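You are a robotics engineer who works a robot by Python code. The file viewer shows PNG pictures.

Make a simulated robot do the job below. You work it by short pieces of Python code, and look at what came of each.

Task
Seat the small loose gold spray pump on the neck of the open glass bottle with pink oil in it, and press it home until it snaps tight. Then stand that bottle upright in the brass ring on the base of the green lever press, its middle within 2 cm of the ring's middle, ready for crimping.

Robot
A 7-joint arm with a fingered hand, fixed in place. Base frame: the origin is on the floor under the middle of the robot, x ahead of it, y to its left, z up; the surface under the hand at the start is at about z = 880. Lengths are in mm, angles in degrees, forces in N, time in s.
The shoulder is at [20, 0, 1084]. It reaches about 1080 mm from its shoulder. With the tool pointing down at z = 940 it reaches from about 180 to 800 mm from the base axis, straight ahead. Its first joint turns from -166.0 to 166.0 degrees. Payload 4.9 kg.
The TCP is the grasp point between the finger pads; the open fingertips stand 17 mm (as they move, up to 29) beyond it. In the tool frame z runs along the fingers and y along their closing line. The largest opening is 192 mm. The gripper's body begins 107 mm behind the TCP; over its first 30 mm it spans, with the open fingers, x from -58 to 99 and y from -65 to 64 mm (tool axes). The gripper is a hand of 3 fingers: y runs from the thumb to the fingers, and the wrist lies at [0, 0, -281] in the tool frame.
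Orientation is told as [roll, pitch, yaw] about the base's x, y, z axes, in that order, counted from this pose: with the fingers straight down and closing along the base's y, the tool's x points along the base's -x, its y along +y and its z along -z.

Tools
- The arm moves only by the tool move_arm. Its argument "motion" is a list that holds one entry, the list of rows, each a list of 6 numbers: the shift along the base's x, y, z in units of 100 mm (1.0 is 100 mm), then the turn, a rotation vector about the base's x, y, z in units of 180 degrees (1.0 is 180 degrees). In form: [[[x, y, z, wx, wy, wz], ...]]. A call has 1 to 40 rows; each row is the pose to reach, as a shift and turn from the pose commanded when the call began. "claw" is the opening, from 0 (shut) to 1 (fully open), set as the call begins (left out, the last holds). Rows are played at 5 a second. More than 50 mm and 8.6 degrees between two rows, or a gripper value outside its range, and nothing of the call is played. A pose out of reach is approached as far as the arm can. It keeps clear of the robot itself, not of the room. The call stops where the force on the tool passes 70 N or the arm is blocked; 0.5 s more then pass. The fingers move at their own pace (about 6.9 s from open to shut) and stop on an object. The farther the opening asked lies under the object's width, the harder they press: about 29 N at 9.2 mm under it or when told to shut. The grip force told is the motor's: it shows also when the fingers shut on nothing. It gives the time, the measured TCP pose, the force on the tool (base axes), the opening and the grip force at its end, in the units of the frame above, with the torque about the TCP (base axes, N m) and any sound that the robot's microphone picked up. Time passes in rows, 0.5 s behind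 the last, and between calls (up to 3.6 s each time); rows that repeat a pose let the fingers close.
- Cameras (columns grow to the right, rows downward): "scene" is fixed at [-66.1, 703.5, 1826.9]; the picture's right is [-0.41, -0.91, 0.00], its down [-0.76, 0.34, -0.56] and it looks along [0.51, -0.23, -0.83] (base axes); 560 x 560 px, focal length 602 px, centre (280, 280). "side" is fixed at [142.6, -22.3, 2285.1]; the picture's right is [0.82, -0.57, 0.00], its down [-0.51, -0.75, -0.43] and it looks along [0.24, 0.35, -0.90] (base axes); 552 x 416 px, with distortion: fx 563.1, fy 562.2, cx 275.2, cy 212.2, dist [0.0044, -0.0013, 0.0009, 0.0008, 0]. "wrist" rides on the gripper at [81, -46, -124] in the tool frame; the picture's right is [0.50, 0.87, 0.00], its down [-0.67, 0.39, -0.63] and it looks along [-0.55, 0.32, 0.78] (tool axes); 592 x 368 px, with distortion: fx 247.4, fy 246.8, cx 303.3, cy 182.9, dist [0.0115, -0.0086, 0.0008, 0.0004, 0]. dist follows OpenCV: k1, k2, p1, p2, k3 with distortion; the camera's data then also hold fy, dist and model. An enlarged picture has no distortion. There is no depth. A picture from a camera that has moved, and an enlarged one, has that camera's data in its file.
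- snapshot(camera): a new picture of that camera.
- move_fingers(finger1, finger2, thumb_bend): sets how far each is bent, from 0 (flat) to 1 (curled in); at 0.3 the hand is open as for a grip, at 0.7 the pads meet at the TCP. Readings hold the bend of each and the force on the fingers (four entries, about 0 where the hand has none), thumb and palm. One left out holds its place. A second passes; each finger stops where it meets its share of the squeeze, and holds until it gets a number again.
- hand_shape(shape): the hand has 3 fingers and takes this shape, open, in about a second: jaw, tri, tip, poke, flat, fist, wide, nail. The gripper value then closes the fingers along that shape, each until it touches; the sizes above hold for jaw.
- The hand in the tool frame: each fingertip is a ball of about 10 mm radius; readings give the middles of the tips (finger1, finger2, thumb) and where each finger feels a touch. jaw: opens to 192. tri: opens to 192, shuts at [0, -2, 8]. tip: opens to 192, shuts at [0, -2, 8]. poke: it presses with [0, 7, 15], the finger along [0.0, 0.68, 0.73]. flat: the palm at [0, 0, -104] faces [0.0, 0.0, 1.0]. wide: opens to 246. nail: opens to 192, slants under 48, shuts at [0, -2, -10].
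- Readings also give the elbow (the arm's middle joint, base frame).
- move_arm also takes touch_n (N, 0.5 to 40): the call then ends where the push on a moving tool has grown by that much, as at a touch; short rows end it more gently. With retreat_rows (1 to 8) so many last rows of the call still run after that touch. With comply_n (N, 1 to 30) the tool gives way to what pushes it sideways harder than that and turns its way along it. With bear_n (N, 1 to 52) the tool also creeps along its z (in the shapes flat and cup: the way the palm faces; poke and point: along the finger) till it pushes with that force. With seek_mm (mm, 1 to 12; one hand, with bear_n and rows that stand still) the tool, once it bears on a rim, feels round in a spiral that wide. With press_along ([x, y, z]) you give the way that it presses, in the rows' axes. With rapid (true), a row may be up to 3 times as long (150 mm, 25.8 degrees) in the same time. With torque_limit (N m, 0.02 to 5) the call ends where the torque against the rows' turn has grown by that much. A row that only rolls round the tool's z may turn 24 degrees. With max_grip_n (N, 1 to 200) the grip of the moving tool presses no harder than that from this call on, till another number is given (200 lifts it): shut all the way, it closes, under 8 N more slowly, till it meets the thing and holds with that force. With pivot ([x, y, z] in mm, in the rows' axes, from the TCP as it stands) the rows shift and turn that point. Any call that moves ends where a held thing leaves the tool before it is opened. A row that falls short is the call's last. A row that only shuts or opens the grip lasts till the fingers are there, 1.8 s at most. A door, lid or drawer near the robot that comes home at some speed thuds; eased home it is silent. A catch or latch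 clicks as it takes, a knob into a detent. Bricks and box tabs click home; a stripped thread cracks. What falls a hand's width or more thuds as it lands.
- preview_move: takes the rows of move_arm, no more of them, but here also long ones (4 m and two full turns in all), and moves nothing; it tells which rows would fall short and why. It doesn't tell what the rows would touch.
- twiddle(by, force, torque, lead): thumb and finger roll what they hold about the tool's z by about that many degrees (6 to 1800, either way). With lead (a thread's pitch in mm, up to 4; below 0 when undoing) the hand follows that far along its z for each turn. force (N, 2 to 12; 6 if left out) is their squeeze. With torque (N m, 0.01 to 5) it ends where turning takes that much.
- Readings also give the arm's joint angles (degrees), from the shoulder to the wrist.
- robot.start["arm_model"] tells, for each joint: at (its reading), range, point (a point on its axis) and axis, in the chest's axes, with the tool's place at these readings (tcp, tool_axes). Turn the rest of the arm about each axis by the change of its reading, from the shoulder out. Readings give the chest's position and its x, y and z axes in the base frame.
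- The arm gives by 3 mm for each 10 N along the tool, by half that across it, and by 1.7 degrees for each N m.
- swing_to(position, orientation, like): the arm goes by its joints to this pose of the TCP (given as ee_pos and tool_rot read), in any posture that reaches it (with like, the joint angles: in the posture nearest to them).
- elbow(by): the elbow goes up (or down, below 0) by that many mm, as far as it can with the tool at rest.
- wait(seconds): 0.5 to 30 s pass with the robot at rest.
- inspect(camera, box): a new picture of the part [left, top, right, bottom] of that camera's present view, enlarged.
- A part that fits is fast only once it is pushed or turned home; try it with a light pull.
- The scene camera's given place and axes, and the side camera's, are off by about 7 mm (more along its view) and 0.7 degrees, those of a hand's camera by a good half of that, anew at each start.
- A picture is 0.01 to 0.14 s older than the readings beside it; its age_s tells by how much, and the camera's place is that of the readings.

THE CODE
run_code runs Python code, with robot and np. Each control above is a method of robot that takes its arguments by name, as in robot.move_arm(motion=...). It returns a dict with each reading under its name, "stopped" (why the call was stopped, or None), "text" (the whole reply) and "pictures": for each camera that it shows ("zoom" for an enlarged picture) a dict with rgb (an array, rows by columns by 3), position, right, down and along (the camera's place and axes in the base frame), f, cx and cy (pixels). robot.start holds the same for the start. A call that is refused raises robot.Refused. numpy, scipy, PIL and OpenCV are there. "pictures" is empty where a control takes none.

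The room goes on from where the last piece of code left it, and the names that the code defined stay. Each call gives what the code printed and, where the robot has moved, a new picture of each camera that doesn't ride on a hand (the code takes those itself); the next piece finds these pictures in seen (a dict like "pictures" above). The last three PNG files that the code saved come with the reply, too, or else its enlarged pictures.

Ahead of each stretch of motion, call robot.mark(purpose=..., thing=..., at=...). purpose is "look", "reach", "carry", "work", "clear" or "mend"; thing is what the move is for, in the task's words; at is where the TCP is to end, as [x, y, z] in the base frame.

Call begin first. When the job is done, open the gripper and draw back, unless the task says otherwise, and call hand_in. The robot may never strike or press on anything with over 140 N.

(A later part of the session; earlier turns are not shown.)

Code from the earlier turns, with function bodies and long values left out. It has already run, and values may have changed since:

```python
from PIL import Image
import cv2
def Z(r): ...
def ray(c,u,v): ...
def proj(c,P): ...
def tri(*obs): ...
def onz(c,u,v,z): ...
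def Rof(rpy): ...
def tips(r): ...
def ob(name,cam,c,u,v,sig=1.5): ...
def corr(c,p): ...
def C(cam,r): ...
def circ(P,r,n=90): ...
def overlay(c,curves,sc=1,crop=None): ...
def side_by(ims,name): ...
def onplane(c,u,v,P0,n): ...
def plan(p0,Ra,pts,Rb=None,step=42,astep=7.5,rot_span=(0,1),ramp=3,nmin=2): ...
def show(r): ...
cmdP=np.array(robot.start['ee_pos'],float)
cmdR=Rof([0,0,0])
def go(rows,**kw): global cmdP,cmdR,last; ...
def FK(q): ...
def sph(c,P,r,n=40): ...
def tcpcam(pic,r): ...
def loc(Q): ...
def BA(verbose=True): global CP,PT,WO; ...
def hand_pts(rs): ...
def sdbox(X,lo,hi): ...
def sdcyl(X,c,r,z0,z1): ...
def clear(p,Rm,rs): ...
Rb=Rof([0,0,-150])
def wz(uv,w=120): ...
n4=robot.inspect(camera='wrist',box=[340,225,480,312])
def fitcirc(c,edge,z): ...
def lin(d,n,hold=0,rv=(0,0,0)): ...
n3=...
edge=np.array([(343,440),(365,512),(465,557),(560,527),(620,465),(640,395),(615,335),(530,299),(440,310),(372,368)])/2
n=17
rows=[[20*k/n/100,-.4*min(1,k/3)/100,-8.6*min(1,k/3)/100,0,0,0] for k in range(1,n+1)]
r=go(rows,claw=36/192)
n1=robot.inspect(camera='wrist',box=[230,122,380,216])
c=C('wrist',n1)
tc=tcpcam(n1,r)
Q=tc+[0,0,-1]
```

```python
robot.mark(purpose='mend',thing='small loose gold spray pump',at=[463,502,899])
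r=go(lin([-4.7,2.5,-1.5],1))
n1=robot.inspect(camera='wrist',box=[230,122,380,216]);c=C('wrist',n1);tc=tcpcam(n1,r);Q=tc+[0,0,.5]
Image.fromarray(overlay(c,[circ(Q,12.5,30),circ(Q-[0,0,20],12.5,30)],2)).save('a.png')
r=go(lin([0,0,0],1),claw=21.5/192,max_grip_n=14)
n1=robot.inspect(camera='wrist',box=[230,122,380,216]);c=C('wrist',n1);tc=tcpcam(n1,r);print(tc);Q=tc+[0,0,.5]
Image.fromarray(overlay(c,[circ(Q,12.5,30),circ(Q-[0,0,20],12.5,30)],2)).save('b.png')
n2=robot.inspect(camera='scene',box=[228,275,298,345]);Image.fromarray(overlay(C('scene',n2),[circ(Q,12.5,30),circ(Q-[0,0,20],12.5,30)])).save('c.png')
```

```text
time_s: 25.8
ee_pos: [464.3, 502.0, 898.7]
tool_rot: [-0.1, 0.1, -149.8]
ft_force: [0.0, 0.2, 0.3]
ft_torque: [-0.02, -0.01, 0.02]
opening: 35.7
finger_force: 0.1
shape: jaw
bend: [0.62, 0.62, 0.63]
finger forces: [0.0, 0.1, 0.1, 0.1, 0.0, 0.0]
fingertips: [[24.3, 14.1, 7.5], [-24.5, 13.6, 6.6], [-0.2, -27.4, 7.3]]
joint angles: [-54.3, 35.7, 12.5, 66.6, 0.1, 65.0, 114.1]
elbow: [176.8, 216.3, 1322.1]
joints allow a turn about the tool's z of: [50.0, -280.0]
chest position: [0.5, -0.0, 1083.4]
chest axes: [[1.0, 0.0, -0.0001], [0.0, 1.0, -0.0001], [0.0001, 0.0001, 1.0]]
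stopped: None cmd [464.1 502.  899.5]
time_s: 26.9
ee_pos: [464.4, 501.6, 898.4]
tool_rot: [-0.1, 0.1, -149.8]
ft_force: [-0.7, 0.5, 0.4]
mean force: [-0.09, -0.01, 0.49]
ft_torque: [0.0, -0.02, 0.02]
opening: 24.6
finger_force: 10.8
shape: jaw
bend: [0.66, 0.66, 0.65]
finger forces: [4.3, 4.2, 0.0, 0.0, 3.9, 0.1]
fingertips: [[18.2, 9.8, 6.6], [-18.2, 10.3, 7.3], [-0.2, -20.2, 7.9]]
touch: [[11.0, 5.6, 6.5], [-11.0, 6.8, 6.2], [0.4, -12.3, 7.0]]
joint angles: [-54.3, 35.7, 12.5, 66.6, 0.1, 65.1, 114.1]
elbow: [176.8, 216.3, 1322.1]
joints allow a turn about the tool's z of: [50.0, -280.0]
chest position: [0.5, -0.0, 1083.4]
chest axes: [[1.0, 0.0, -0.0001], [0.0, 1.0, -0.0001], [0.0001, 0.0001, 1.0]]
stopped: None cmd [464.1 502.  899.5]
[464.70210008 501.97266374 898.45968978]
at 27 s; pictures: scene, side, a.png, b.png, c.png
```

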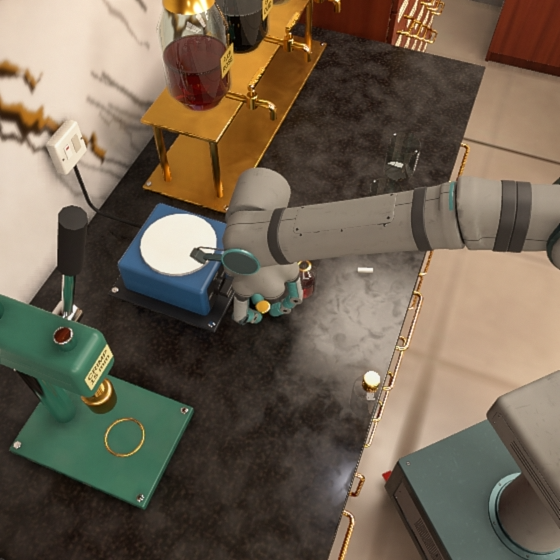

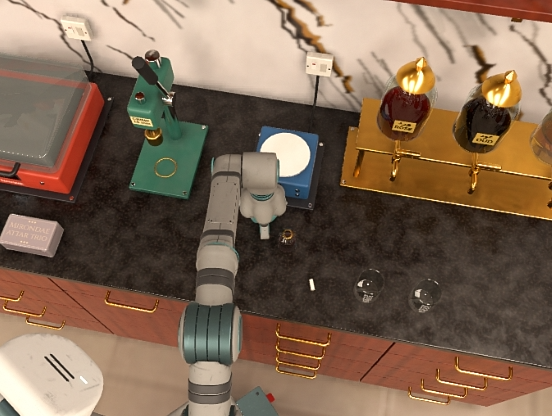

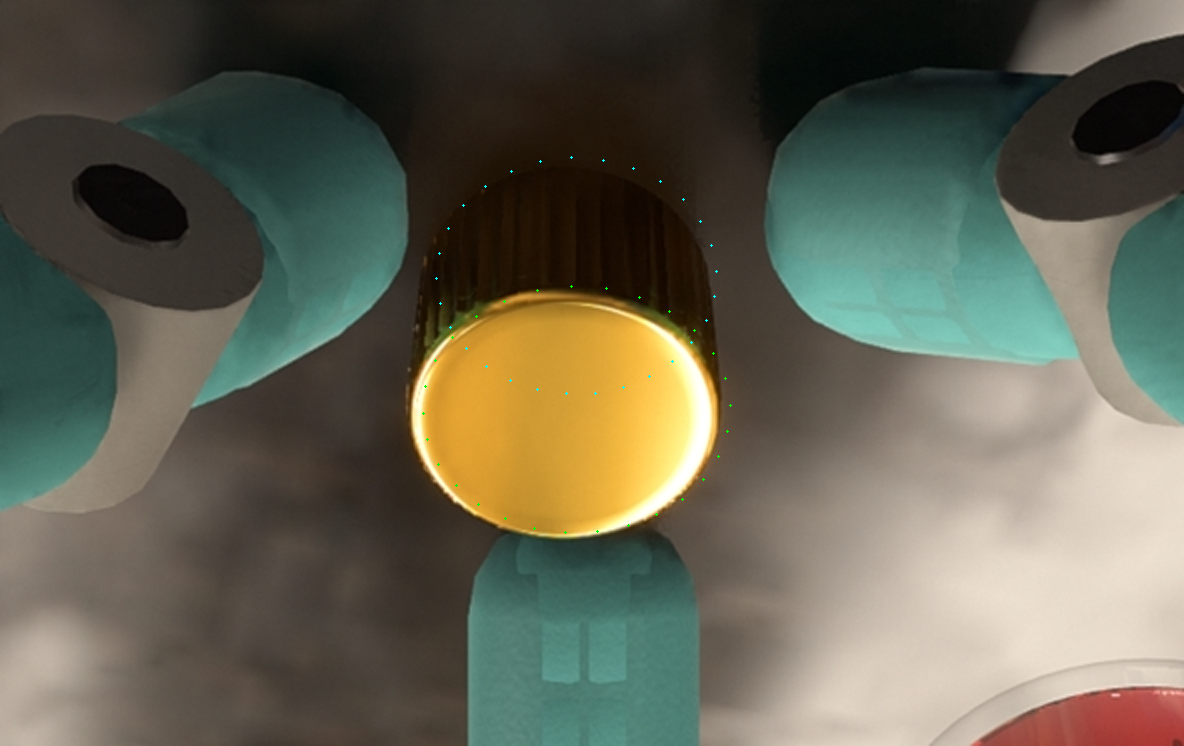

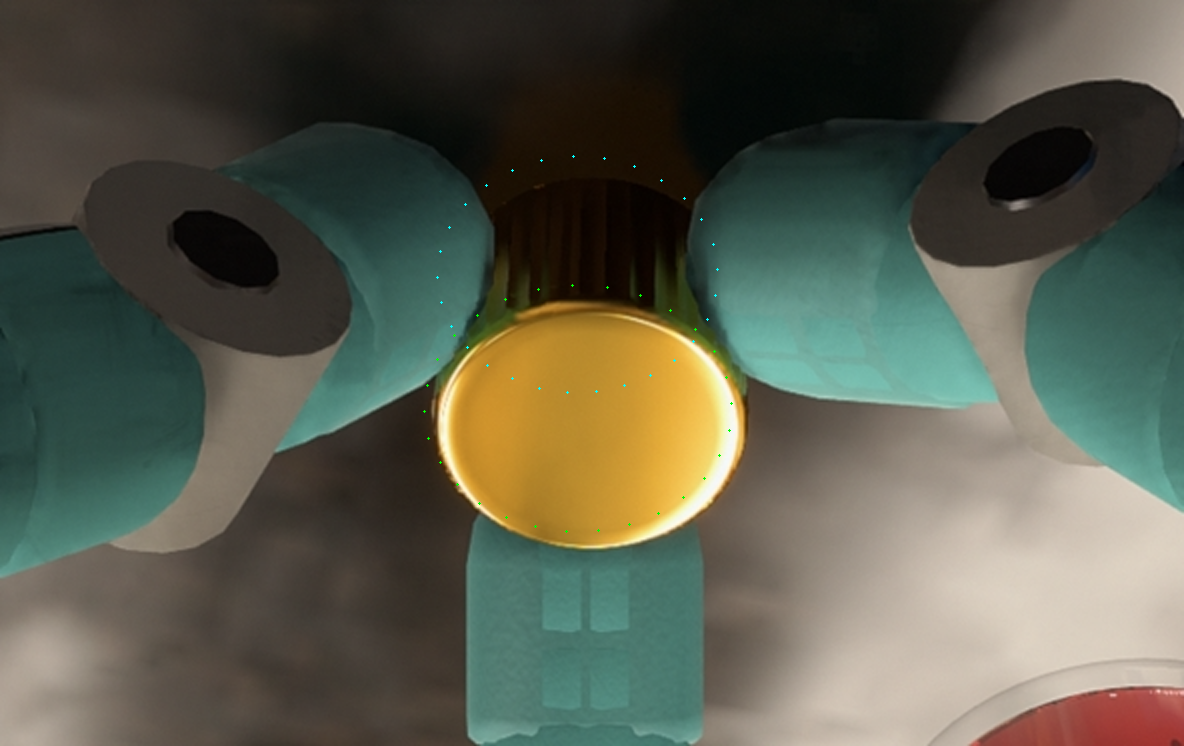

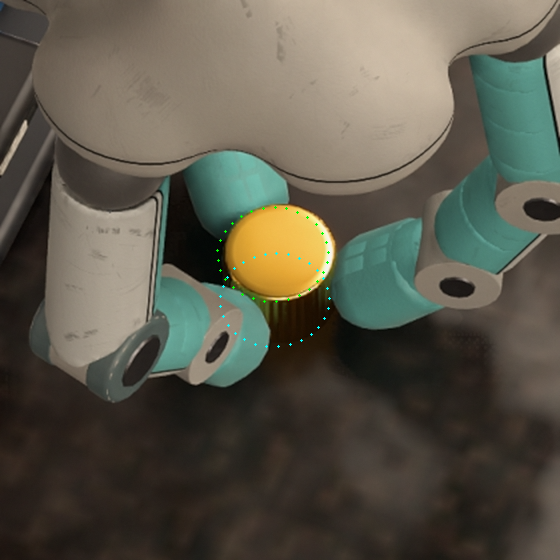

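```python
def topc(img):
    a=img.astype(int);m=((a[...,0]>170)&(a[...,1]>110)&(a[...,0]>=a[...,1]-3)).astype(np.uint8)
    m[:, :190]=0;m[:,400:]=0;m[:120]=0;m[300:]=0
    m=cv2.morphologyEx(m,cv2.MORPH_OPEN,np.ones((9,9),np.uint8))
    n,l,st,ce=cv2.connectedComponentsWithStats(m);i=1+st[1:,4].argmax();return ce[i].round(1),st[i]
BOX=[230,122,380,216]
a0=topc(Z(n1)['rgb']);g0=n1;g0s=n2
r=robot.wait(seconds=1.5);print(r['finger forces'],r['opening'])
a1=topc(Z(robot.inspect(camera='wrist',box=BOX))['rgb']);print(a0,a1)
if np.abs(a0[0]-a1[0]).max()<2:
    robot.mark(purpose='carry',thing='small loose gold spray pump',at=[481,416,982])
    tgt=np.array([480.7,416,1008])
    rows=plan(cmdP,cmdR,[cmdP+[0,0,135],[tgt[0],tgt[1],1035],tgt],step=18,ramp=3)
    print([min(v for kk,v in clear(cmdP+np.array(q[:3])*100,Rb,[21]*3).items() if kk!='table') for q in rows])
    r=go(rows)
    k1=robot.inspect(camera='wrist',box=BOX);print(topc(Z(k1)['rgb']))
    k2=robot.inspect(camera='wrist',box=[235,108,375,195]);c=C('wrist',k2);tc=tcpcam(k2,r);print(tc)
    Image.fromarray(c['rgb']).resize((1184,746),Image.BICUBIC).save('a.png')
    k3=robot.inspect(camera='scene',box=[270,225,340,295]);Image.fromarray(Z(k3)['rgb']).resize((1120,1120),Image.BICUBIC).save('b.png')
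    k4=robot.inspect(camera='side',box=[255,205,321,255]);Image.fromarray(Z(k4)['rgb']).save('c.png')
```

```text
[8.0, 7.2, 0.1, 0.0, 7.8, 0.0] 24.6
(array([294.1, 214.2]), array([  219,   162,   153,   112, 13024], dtype=int32)) (array([295.9, 215.9]), array([  219,   159,   154,   116, 14194], dtype=int32))
[17.3, 17.7, 18.5, 25.3, 31.8, 32.5, 38.4, 42.4, 42.6, 38.0, 33.4, 25.2, 15.5, 10.0]
time_s: 31.6
ee_pos: [481.7, 416.1, 1007.5]
tool_rot: [0.0, -0.2, -149.7]
ft_force: [-0.9, 0.6, -0.9]
ft_torque: [0.01, -0.03, -0.02]
opening: 25.3
finger_force: 11.6
shape: jaw
bend: [0.66, 0.66, 0.65]
finger forces: [9.3, 8.9, 0.0, 0.0, 8.6, 0.1]
fingertips: [[16.9, 9.2, 5.7], [-18.2, 10.3, 7.3], [-0.1, -19.0, 5.6]]
touch: [[9.7, 6.0, 6.3], [-10.7, 6.6, 7.5], [0.6, -11.8, 6.7]]
joint angles: [-48.4, 22.9, 11.1, 73.5, 0.0, 72.7, 108.2]
elbow: [156.4, 152.7, 1378.0]
joints allow a turn about the tool's z of: [60.0, -280.0]
chest position: [0.4, -0.0, 1083.4]
chest axes: [[1.0, 0.0, 0.0], [0.0, 1.0, -0.0001], [0.0, 0.0001, 1.0]]
stopped: None cmd [ 480.7  416.  1008. ]
(array([291.1, 215.2]), array([  218,   161,   143,   114, 12892], dtype=int32))
[ 482.39170346  416.97853148 1006.86240014]
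at 32 s; pictures: scene, side, a.png, b.png, c.png
```

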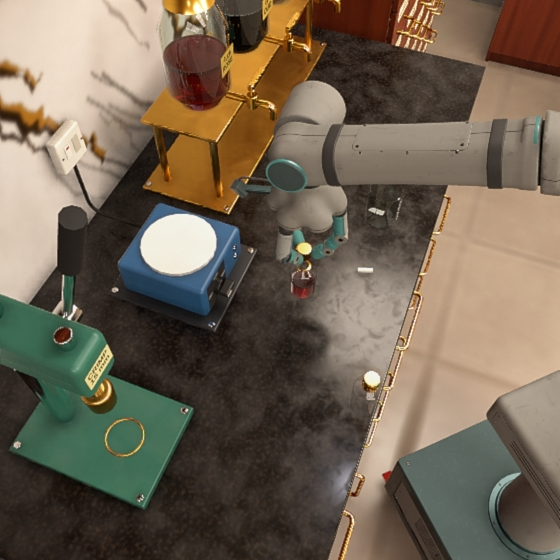

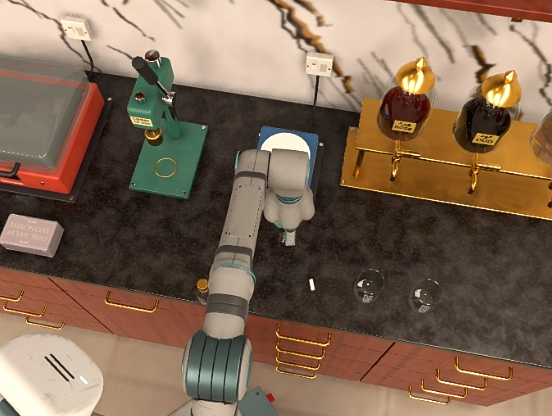

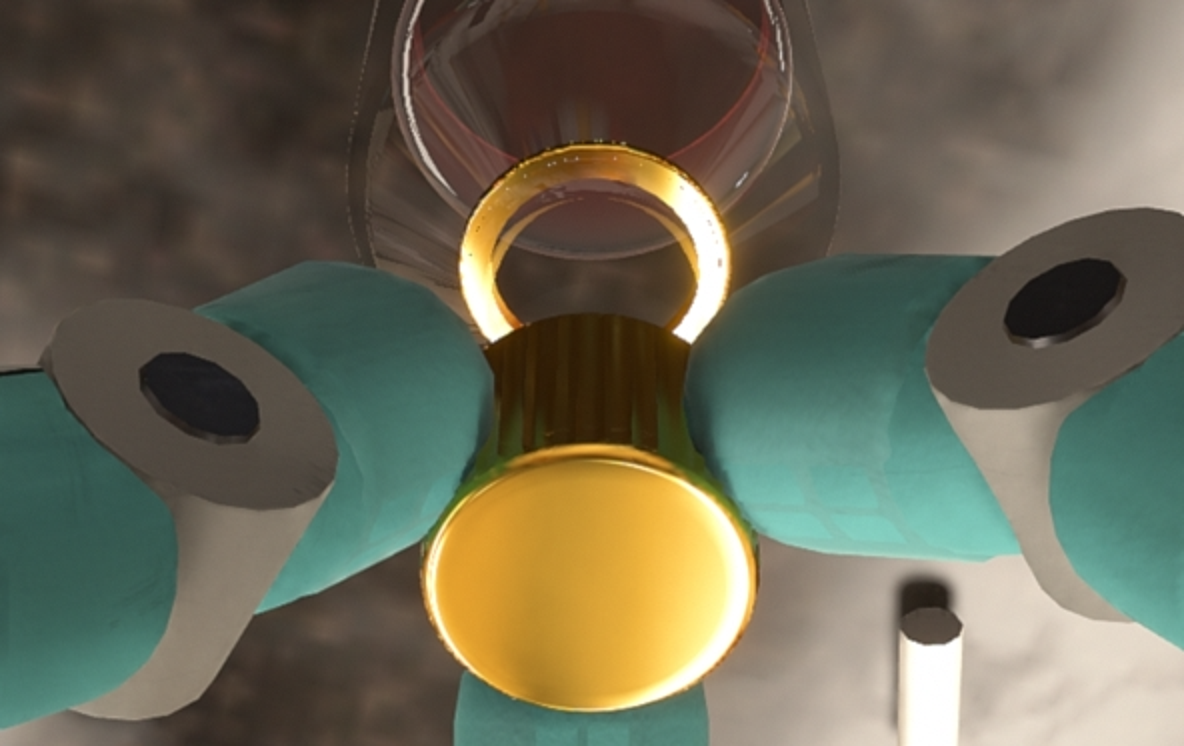

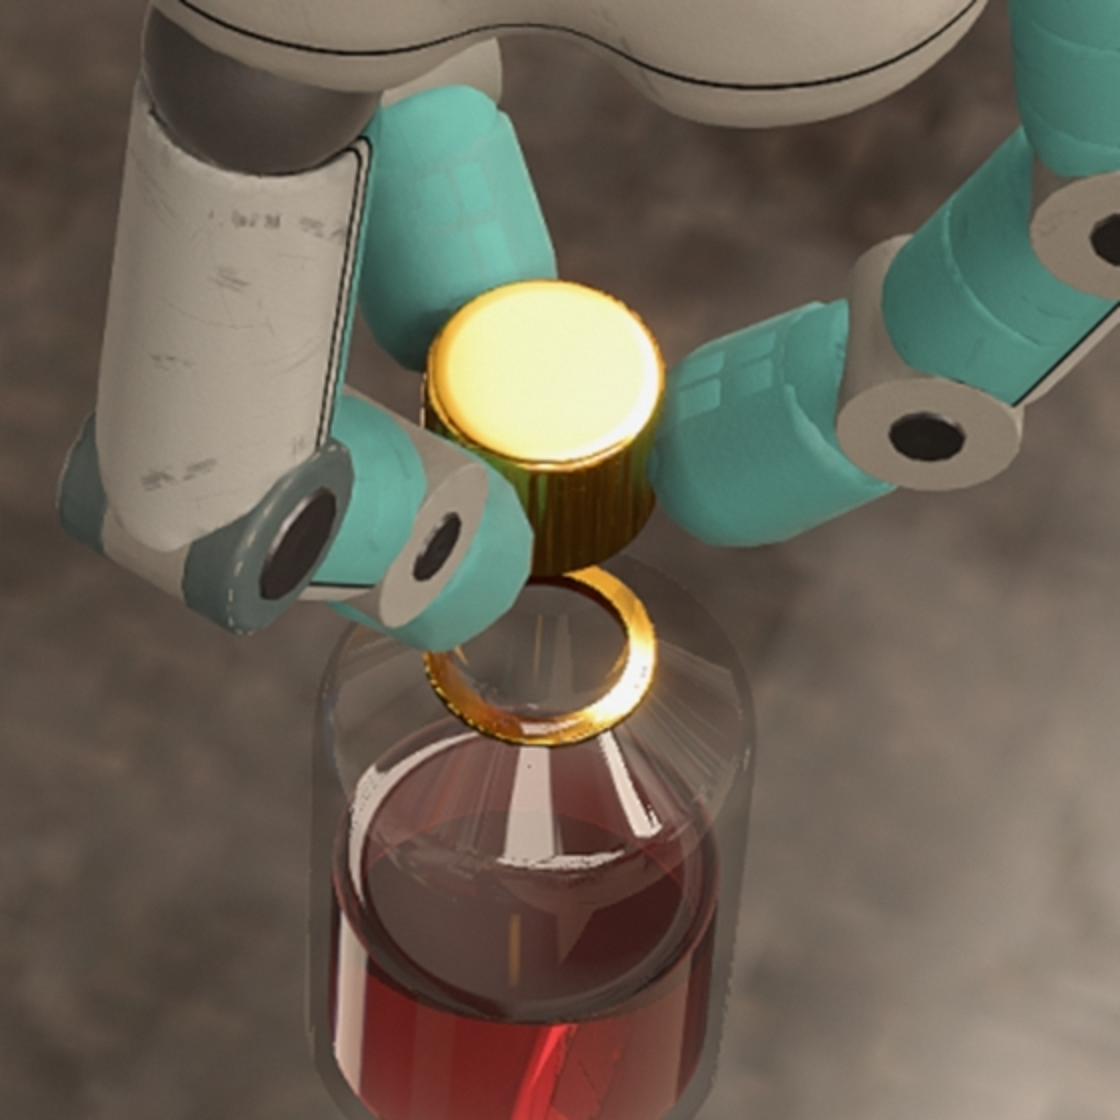

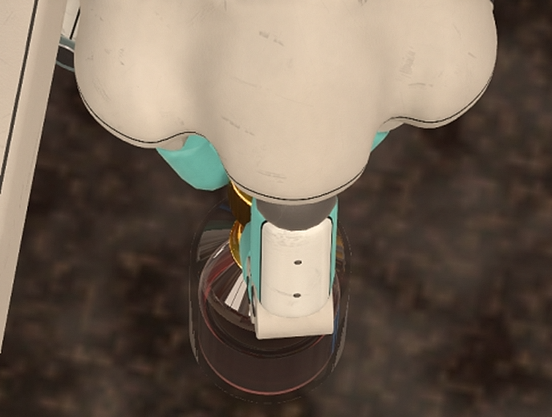

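```python
cw=C('wrist',k2);csn=C('scene',k3)
pt_=tri((cw,591/2,583/2),(csn,546/2,373/2));rg=tri((cw,595.5/2,265/2),(csn,540/2,655/2));print(pt_,rg,pt_[0]-rg[0])
# lateral offsets seen by each camera alone
for nm,c,a,b in(('wrist',cw,(591/2,583/2),(595.5/2,265/2)),('scene',csn,(546/2,373/2),(540/2,655/2))):
    d=onz(c,*a,pt_[0][2])-onz(c,*b,rg[0][2]);print(nm,d,round(d@c['right'],2),c['right'].round(2))
ims=[]
for c,a,b in((cw,(591/2,583/2),(595.5/2,265/2)),(csn,(546/2,373/2),(540/2,655/2))):
    A=onz(c,*a,pt_[0][2]);B=onz(c,*b,rg[0][2])
    ims.append(overlay(c,[circ(A,12.6,40),circ(A-[0,0,19.5],12.6,40),circ(B,12.7,40),circ(B+[0,0,20],9.7,30)],2))
Image.fromarray(ims[0]).save('a.png');Image.fromarray(ims[1][200:850,250:850]).save('b.png')
c=C('wrist',n4);B=onz(c,577/2,309/2,957.7)
Image.fromarray(overlay(c,[circ(B,12.7,40),circ(B+[0,0,20],9.7,30),circ(B-[0,0,12],24.5,50)],2)).save('c.png')
```

```text
(array([ 482.3,  414.4, 1006.6]), [0.1, 0.1]) (array([482.1, 413. , 954.2]), [0.1, 0.1]) [ 0.2  1.4 52.4]
wrist [ 0.2  1.7 52.4] -0.67 [ 0.87 -0.49 -0.  ]
scene [ 0.3  1.2 52.4] -1.08 [-0.4  -0.92  0.  ]
at 32 s; pictures: a.png, b.png, c.png
```

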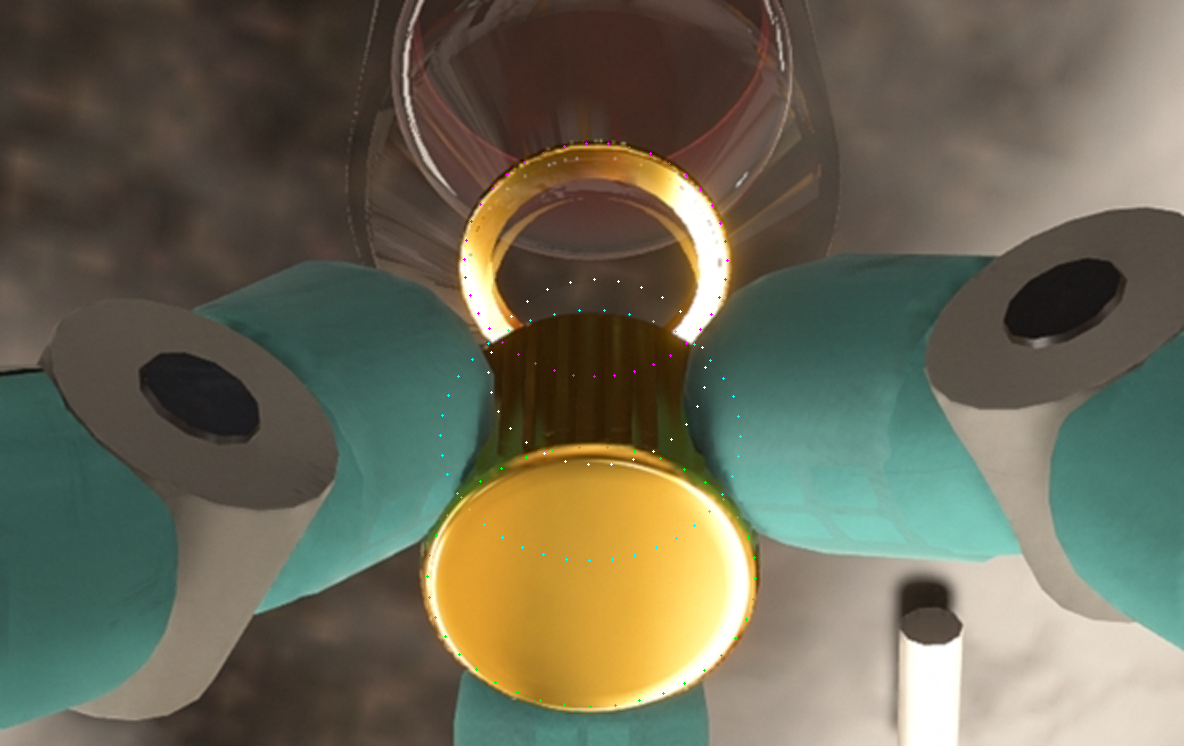

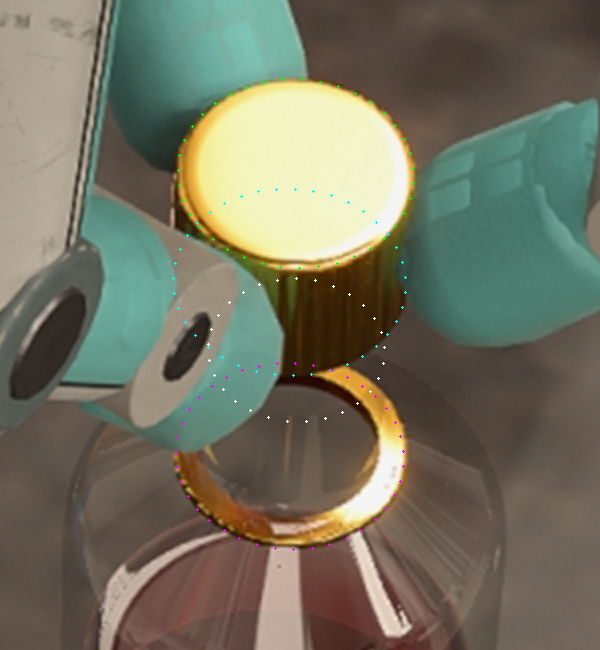

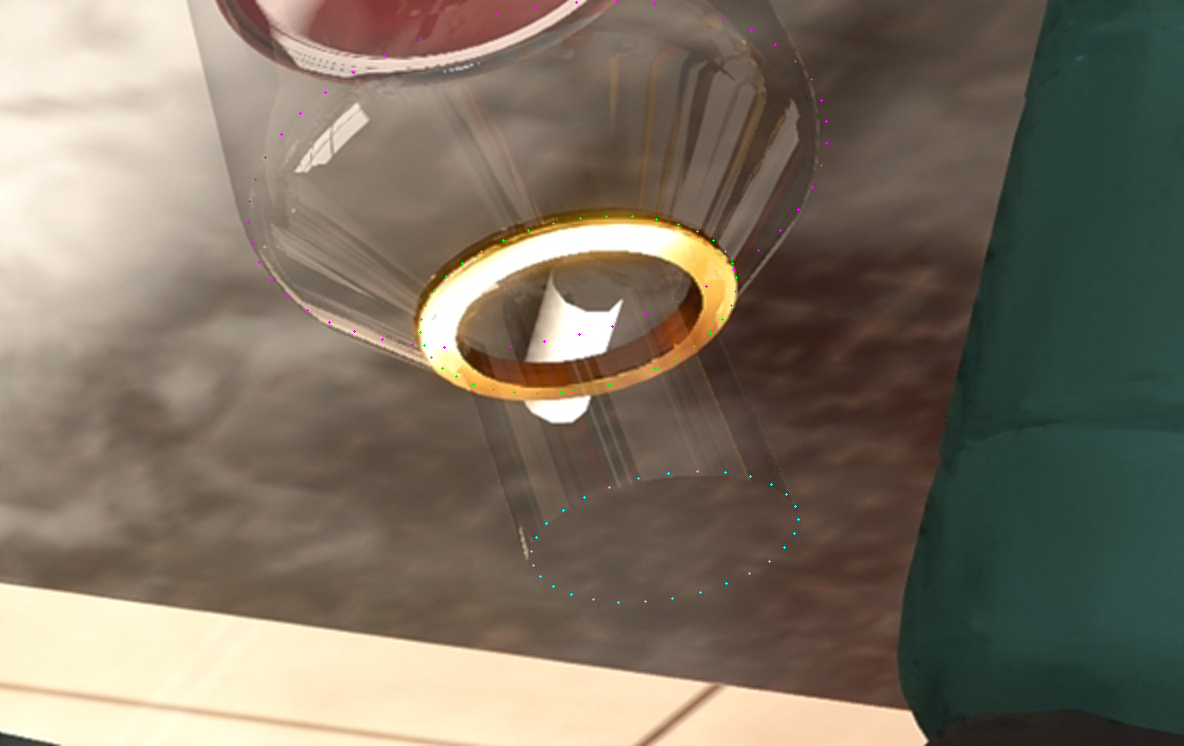

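```python
robot.mark(purpose='carry',thing='small loose gold spray pump',at=[480.5,414.6,980])
r=go([[-.002,-.014,-.04,0,0,0],[-.002,-.014,-.075,0,0,0]],touch_n=3)
def look2():
    global k2,k3,cw,csn
    k2=robot.inspect(camera='wrist',box=[235,108,375,195]);k3=robot.inspect(camera='scene',box=[270,225,340,295])
    cw=C('wrist',k2);csn=C('scene',k3)
    Image.fromarray(cw['rgb']).resize((1184,746),Image.BICUBIC).save('a.png');Image.fromarray(csn['rgb']).resize((1120,1120),Image.BICUBIC).save('b.png')
look2()
```

```text
time_s: 32.3
ee_pos: [480.9, 414.7, 998.3]
tool_rot: [0.0, -0.2, -149.7]
ft_force: [0.7, -0.1, 0.0]
ft_torque: [0.01, 0.03, 0.0]
opening: 25.3
finger_force: 11.9
shape: jaw
bend: [0.66, 0.66, 0.65]
finger forces: [9.2, 9.0, 0.0, 0.0, 8.6, 0.0]
fingertips: [[16.9, 9.2, 5.7], [-18.2, 10.3, 7.3], [-0.1, -19.0, 5.6]]
touch: [[11.0, 5.9, 6.0], [-11.5, 7.7, 6.8], [1.7, -12.7, 5.7]]
joint angles: [-48.3, 22.9, 11.6, 74.0, -0.1, 71.7, 108.1]
elbow: [155.9, 152.5, 1376.3]
joints allow a turn about the tool's z of: [60.0, -280.0]
chest position: [0.5, -0.0, 1083.4]
chest axes: [[1.0, 0.0, -0.0001], [0.0, 1.0, -0.0001], [0.0001, 0.0001, 1.0]]
stopped: None cmd [ 480.5  414.6 1000.5]
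at 32 s; pictures: scene, side, a.png, b.png
```

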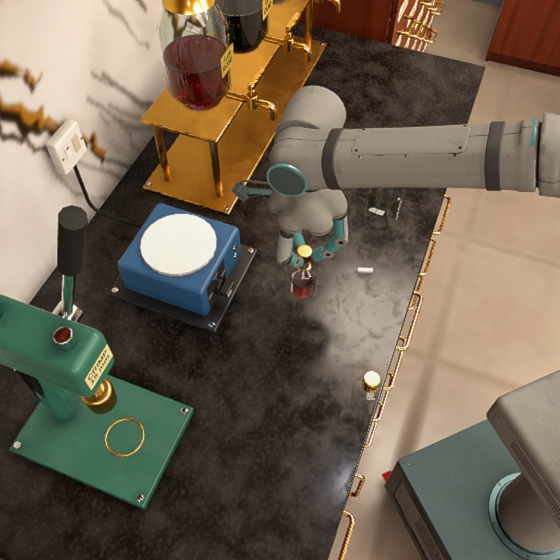

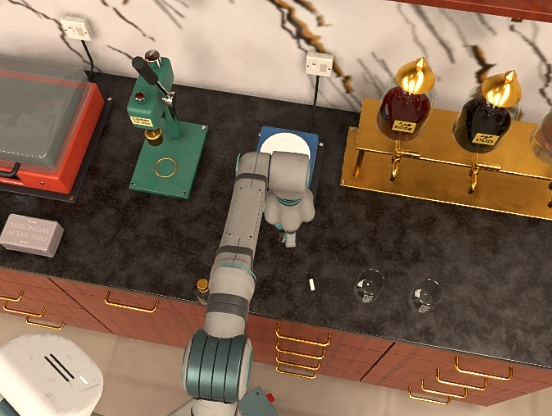

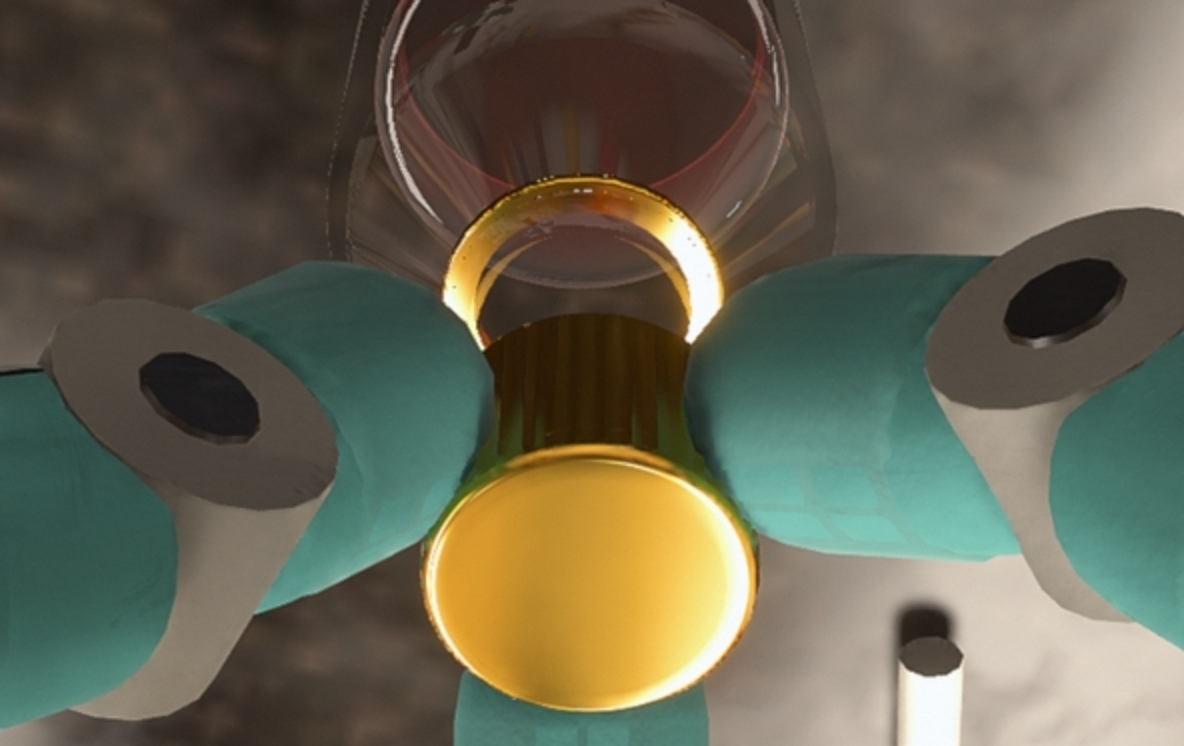

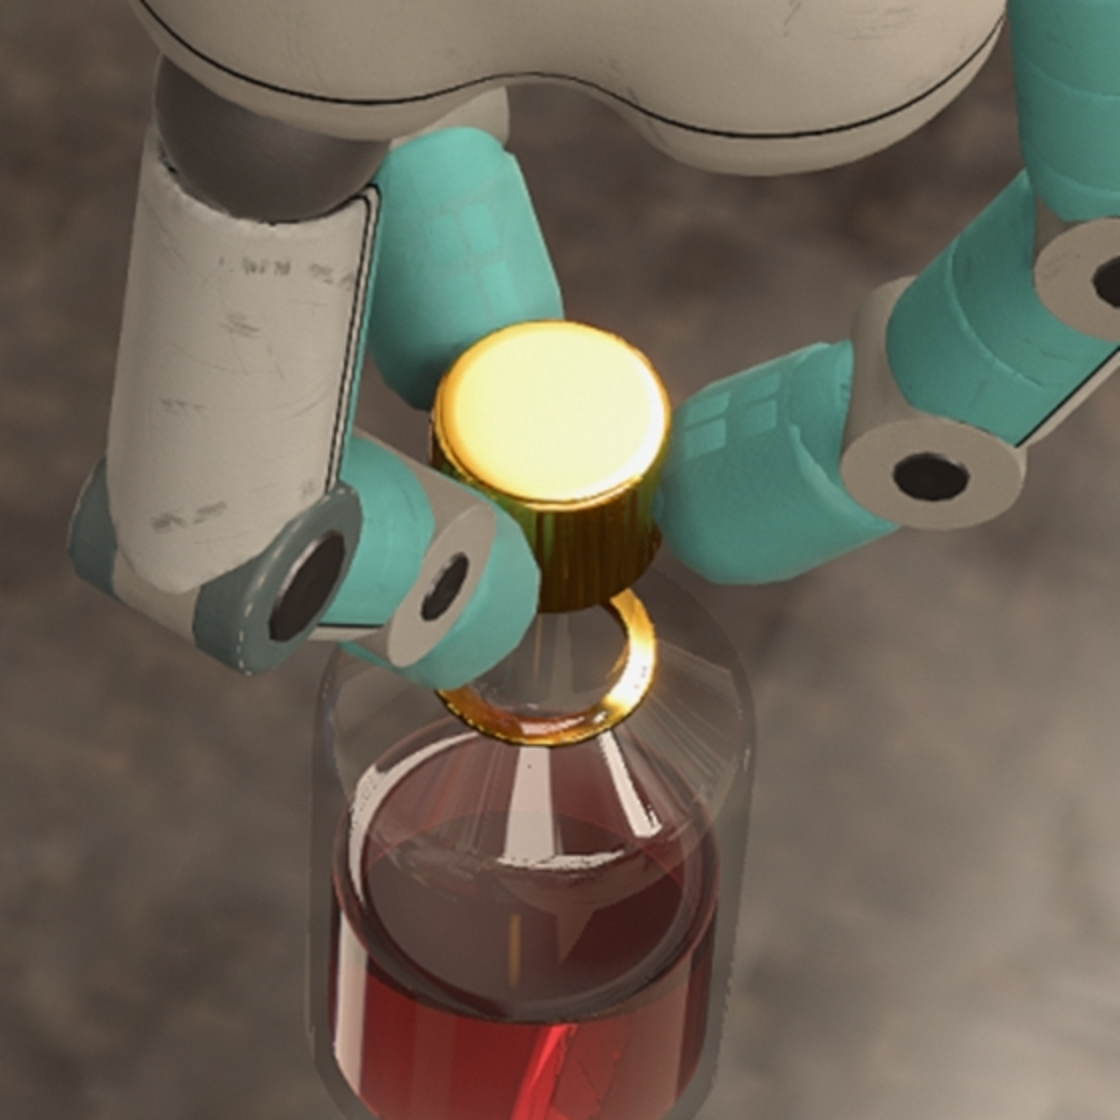

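```python
rows=[[-.005,0,-.02*k,0,0,0] for k in range(1,14)]
r=go(rows,touch_n=4)
look2()
```

```text
time_s: 35.4
ee_pos: [480.6, 415.1, 981.5]
tool_rot: [0.0, -0.2, -149.7]
ft_force: [0.0, -0.1, 1.8]
ft_torque: [0.02, -0.01, -0.03]
opening: 25.4
finger_force: 12.4
shape: jaw
bend: [0.66, 0.66, 0.65]
finger forces: [9.9, 9.4, 0.1, 0.0, 9.3, 0.0]
fingertips: [[18.4, 9.5, 5.4], [-17.0, 9.3, 6.1], [-0.1, -19.0, 5.6]]
touch: [[11.4, 5.9, 5.9], [-11.4, 7.2, 5.9], [1.4, -11.8, 5.5]]
joint angles: [-48.4, 23.1, 12.6, 75.1, -0.1, 69.4, 108.2]
elbow: [159.9, 156.8, 1373.1]
joints allow a turn about the tool's z of: [60.0, -280.0]
chest position: [0.4, -0.0, 1083.4]
chest axes: [[1.0, 0.0, 0.0], [0.0, 1.0, -0.0001], [0.0, 0.0001, 1.0]]
stopped in row 13: the force on the tool changed by as much as was asked; the commanded pose now lies on the row's line, as far along as the tool got
stopped: stopped in row 13: the force on the tool changed by as much as was asked; the commanded pose now lies on the row's line, as far along as the tool got cmd [480.6 415.1 981.5]
at 35 s; pictures: scene, side, a.png, b.png
```

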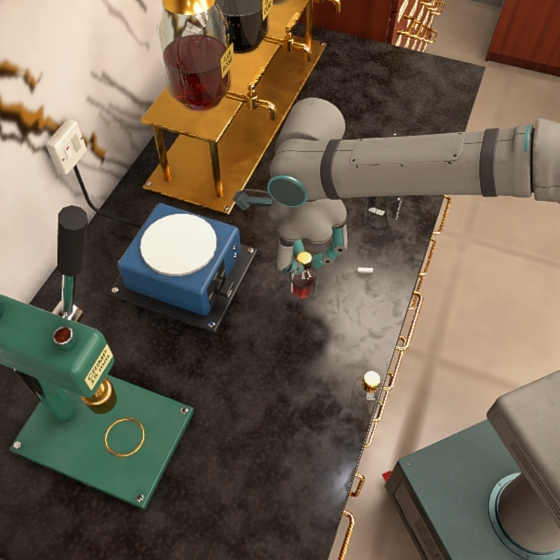

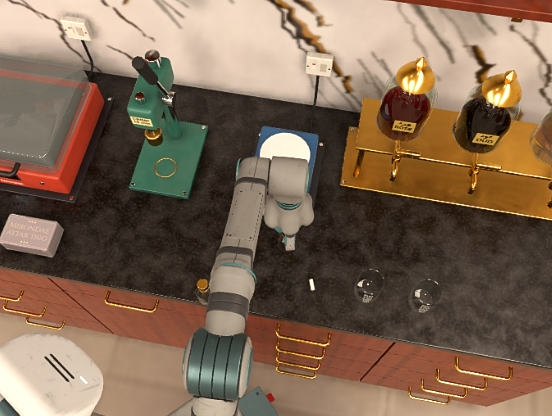

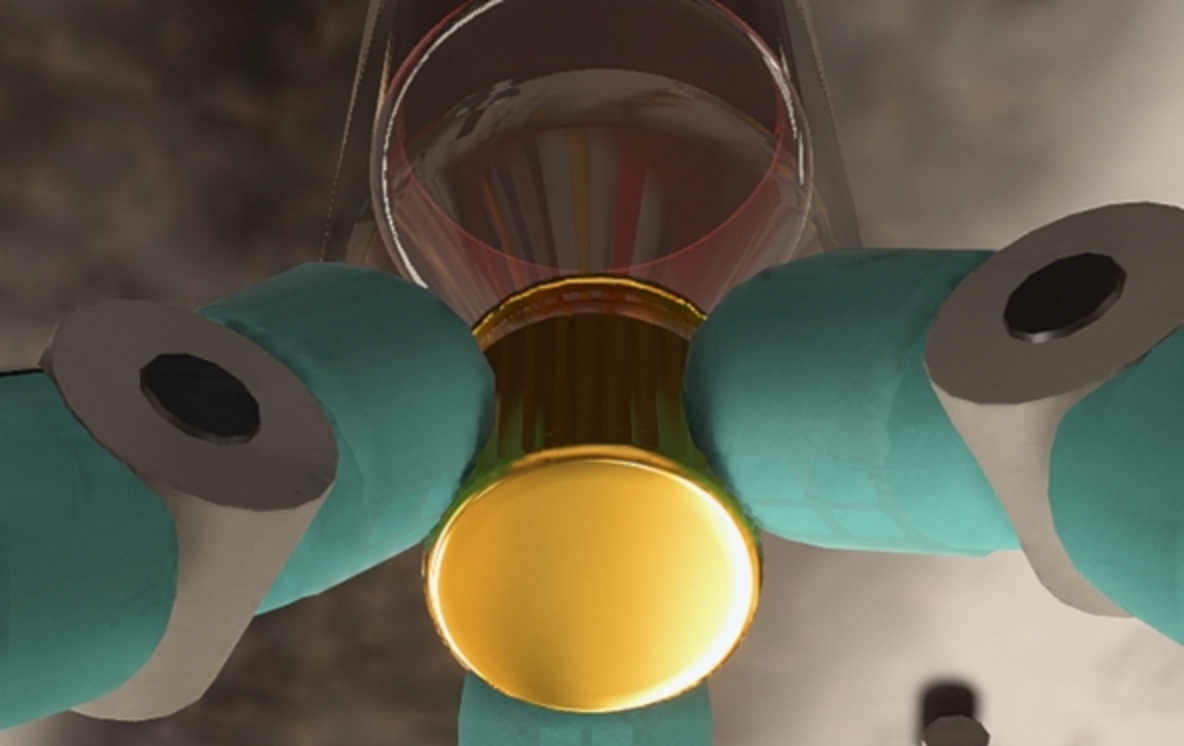

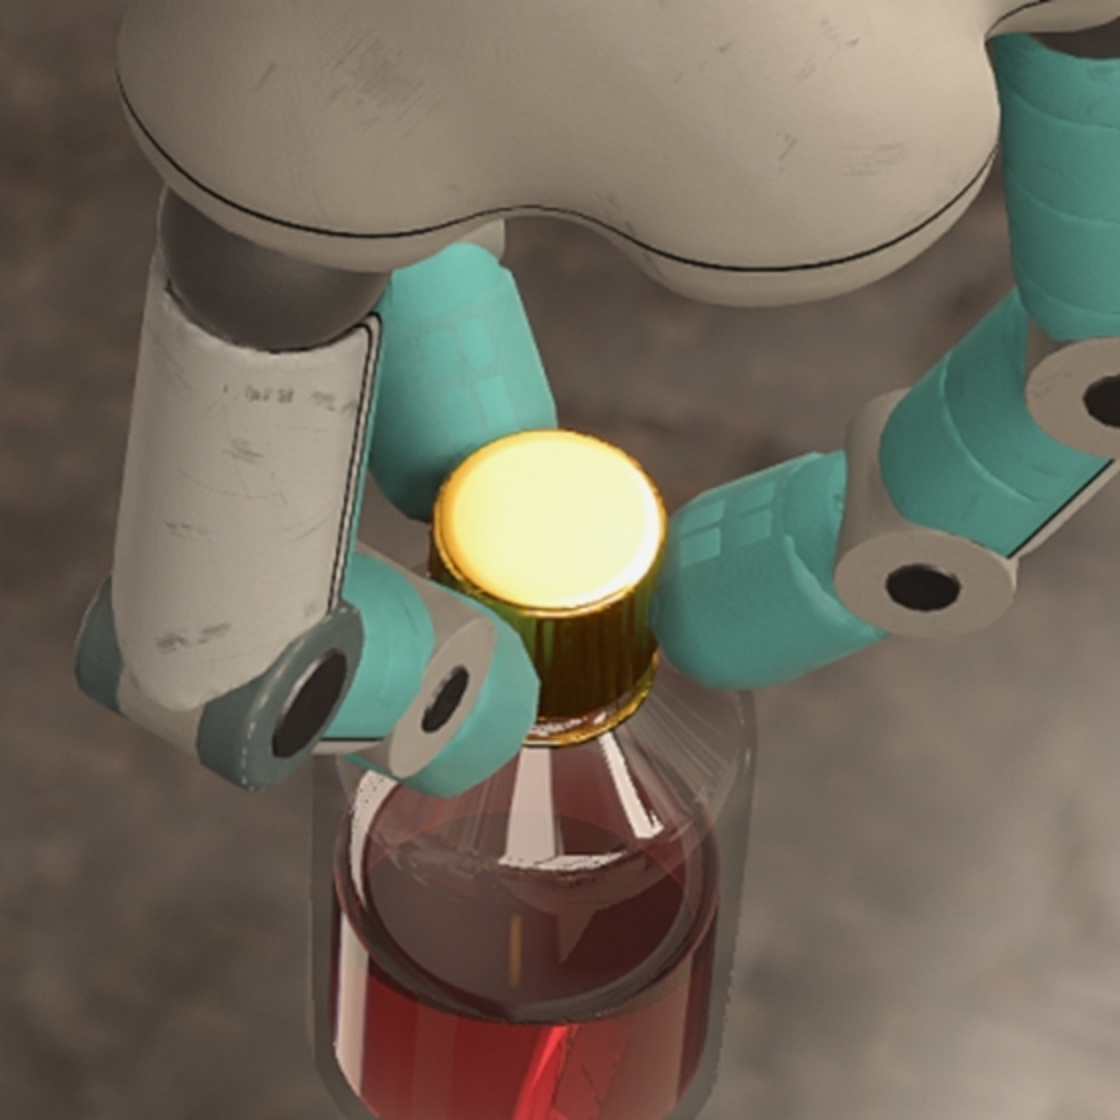

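```python
kA=(k2,k3)
robot.mark(purpose='work',thing='small loose gold spray pump',at=[480.6,415,978])
rows=[[0,0,-.012*k,0,0,0] for k in range(1,9)]
r=go(rows,touch_n=26)
look2()
```

```text
time_s: 37.5
ee_pos: [480.3, 414.9, 977.0]
tool_rot: [0.1, 0.2, -149.8]
ft_force: [0.0, -0.9, 12.1]
ft_torque: [-0.01, 0.03, -0.01]
opening: 26.0
finger_force: 14.2
shape: jaw
bend: [0.67, 0.66, 0.65]
finger forces: [12.9, 12.8, 0.1, 0.0, 12.2, 0.0]
fingertips: [[17.0, 10.4, 5.9], [-17.5, 10.6, 6.6], [-0.1, -19.0, 5.6]]
touch: [[10.4, 5.6, 6.8], [-11.9, 6.9, 6.1], [0.6, -11.8, 6.2]]
joint angles: [-48.4, 22.9, 12.9, 75.4, -0.1, 68.7, 108.2]
elbow: [157.1, 153.9, 1374.0]
joints allow a turn about the tool's z of: [60.0, -280.0]
chest position: [0.3, -0.1, 1083.4]
chest axes: [[1.0, 0.0, 0.0001], [0.0, 1.0, 0.0001], [-0.0001, -0.0001, 1.0]]
heard: snap
stopped: None cmd [480.6 415.1 971.9]
at 38 s; pictures: scene, side, a.png, b.png
```

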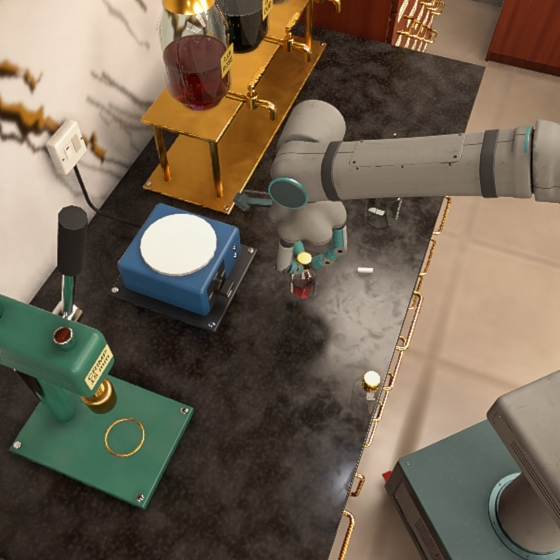

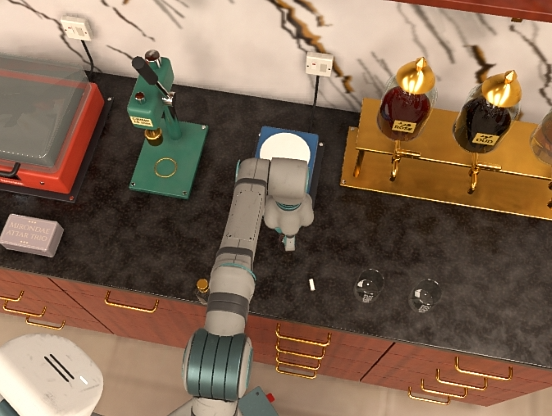

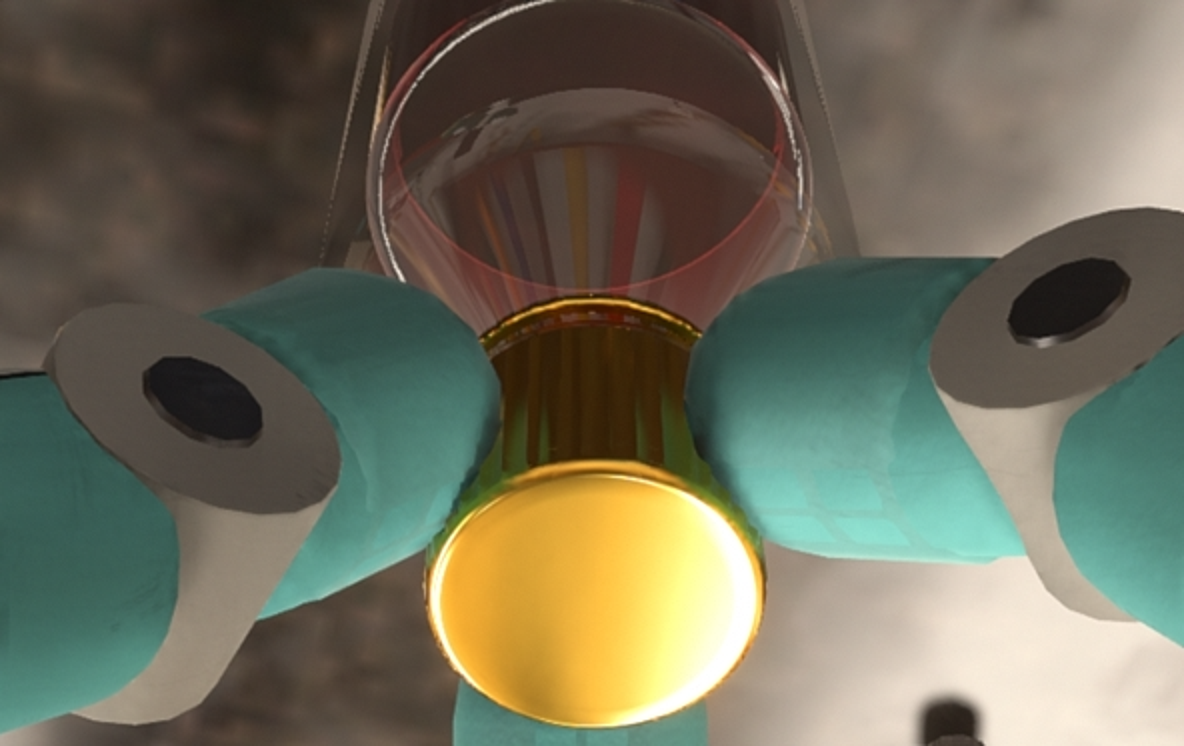

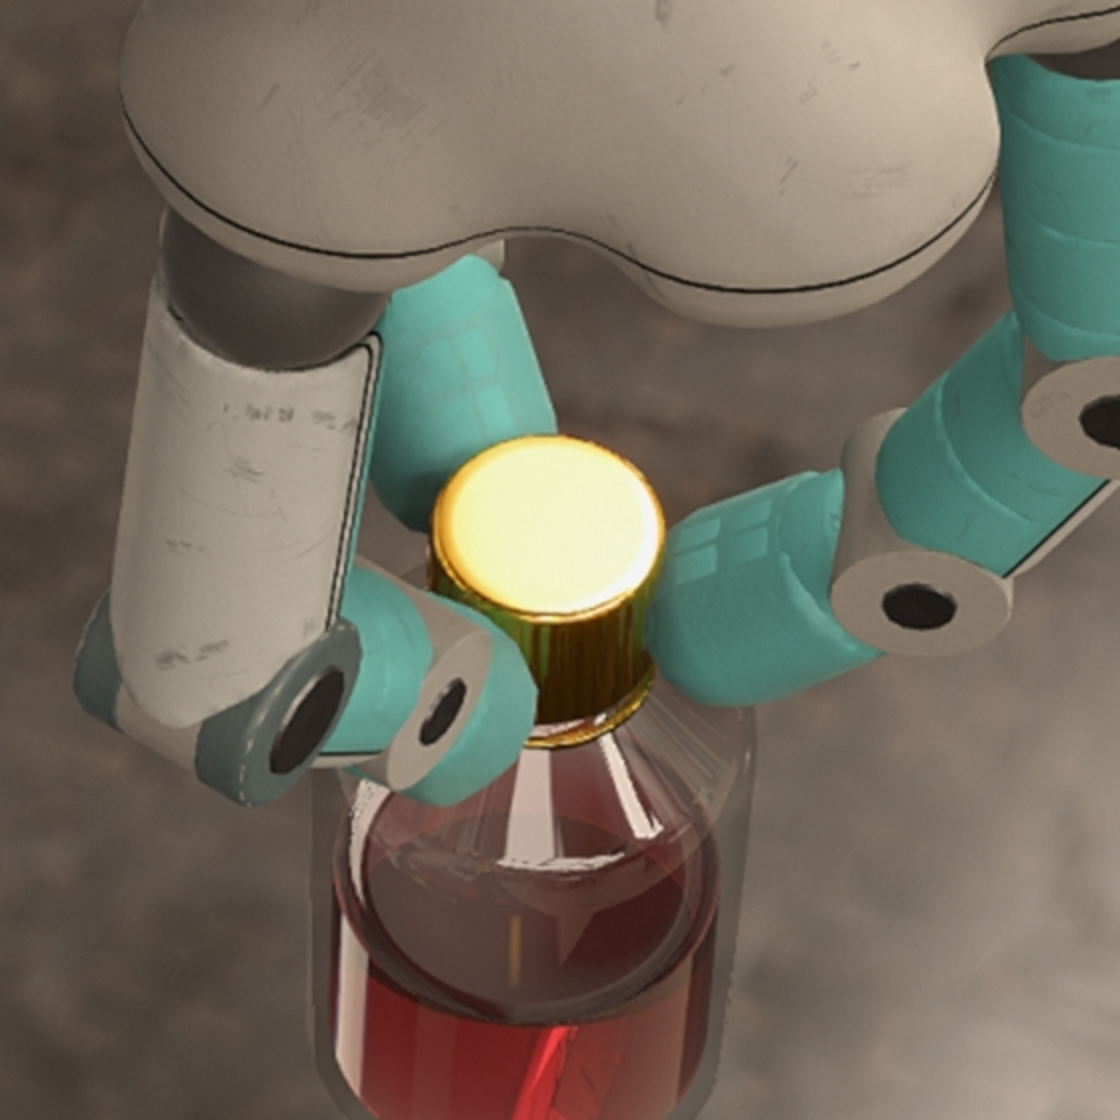

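```python
kB=(k2,k3)
robot.mark(purpose='work',thing='small loose gold spray pump',at=[480.6,415,986])
r=go(lin([0,0,14],4,hold=2))
look2()
```

```text
time_s: 38.9
ee_pos: [479.0, 415.1, 983.5]
tool_rot: [0.1, -0.1, -149.9]
ft_force: [-0.2, 0.0, -0.6]
mean force: [-0.01, 0.41, -1.65]
ft_torque: [0.04, 0.01, 0.0]
opening: 26.1
finger_force: 13.5
shape: jaw
bend: [0.67, 0.66, 0.65]
finger forces: [11.9, 10.5, 0.0, 0.1, 11.4, 0.0]
fingertips: [[17.0, 10.4, 5.9], [-17.5, 10.6, 6.6], [-0.1, -19.0, 5.6]]
touch: [[11.0, 6.2, 5.6], [-10.6, 6.4, 6.2], [1.7, -12.1, 6.1]]
joint angles: [-48.4, 22.8, 12.6, 75.1, -0.1, 69.8, 108.2]
elbow: [156.2, 154.0, 1374.6]
joints allow a turn about the tool's z of: [60.0, -280.0]
chest position: [0.5, -0.0, 1083.4]
chest axes: [[1.0, 0.0, -0.0001], [0.0, 1.0, -0.0001], [0.0001, 0.0001, 1.0]]
stopped: None cmd [480.6 415.1 985.9]
at 39 s; pictures: scene, side, a.png, b.png
```

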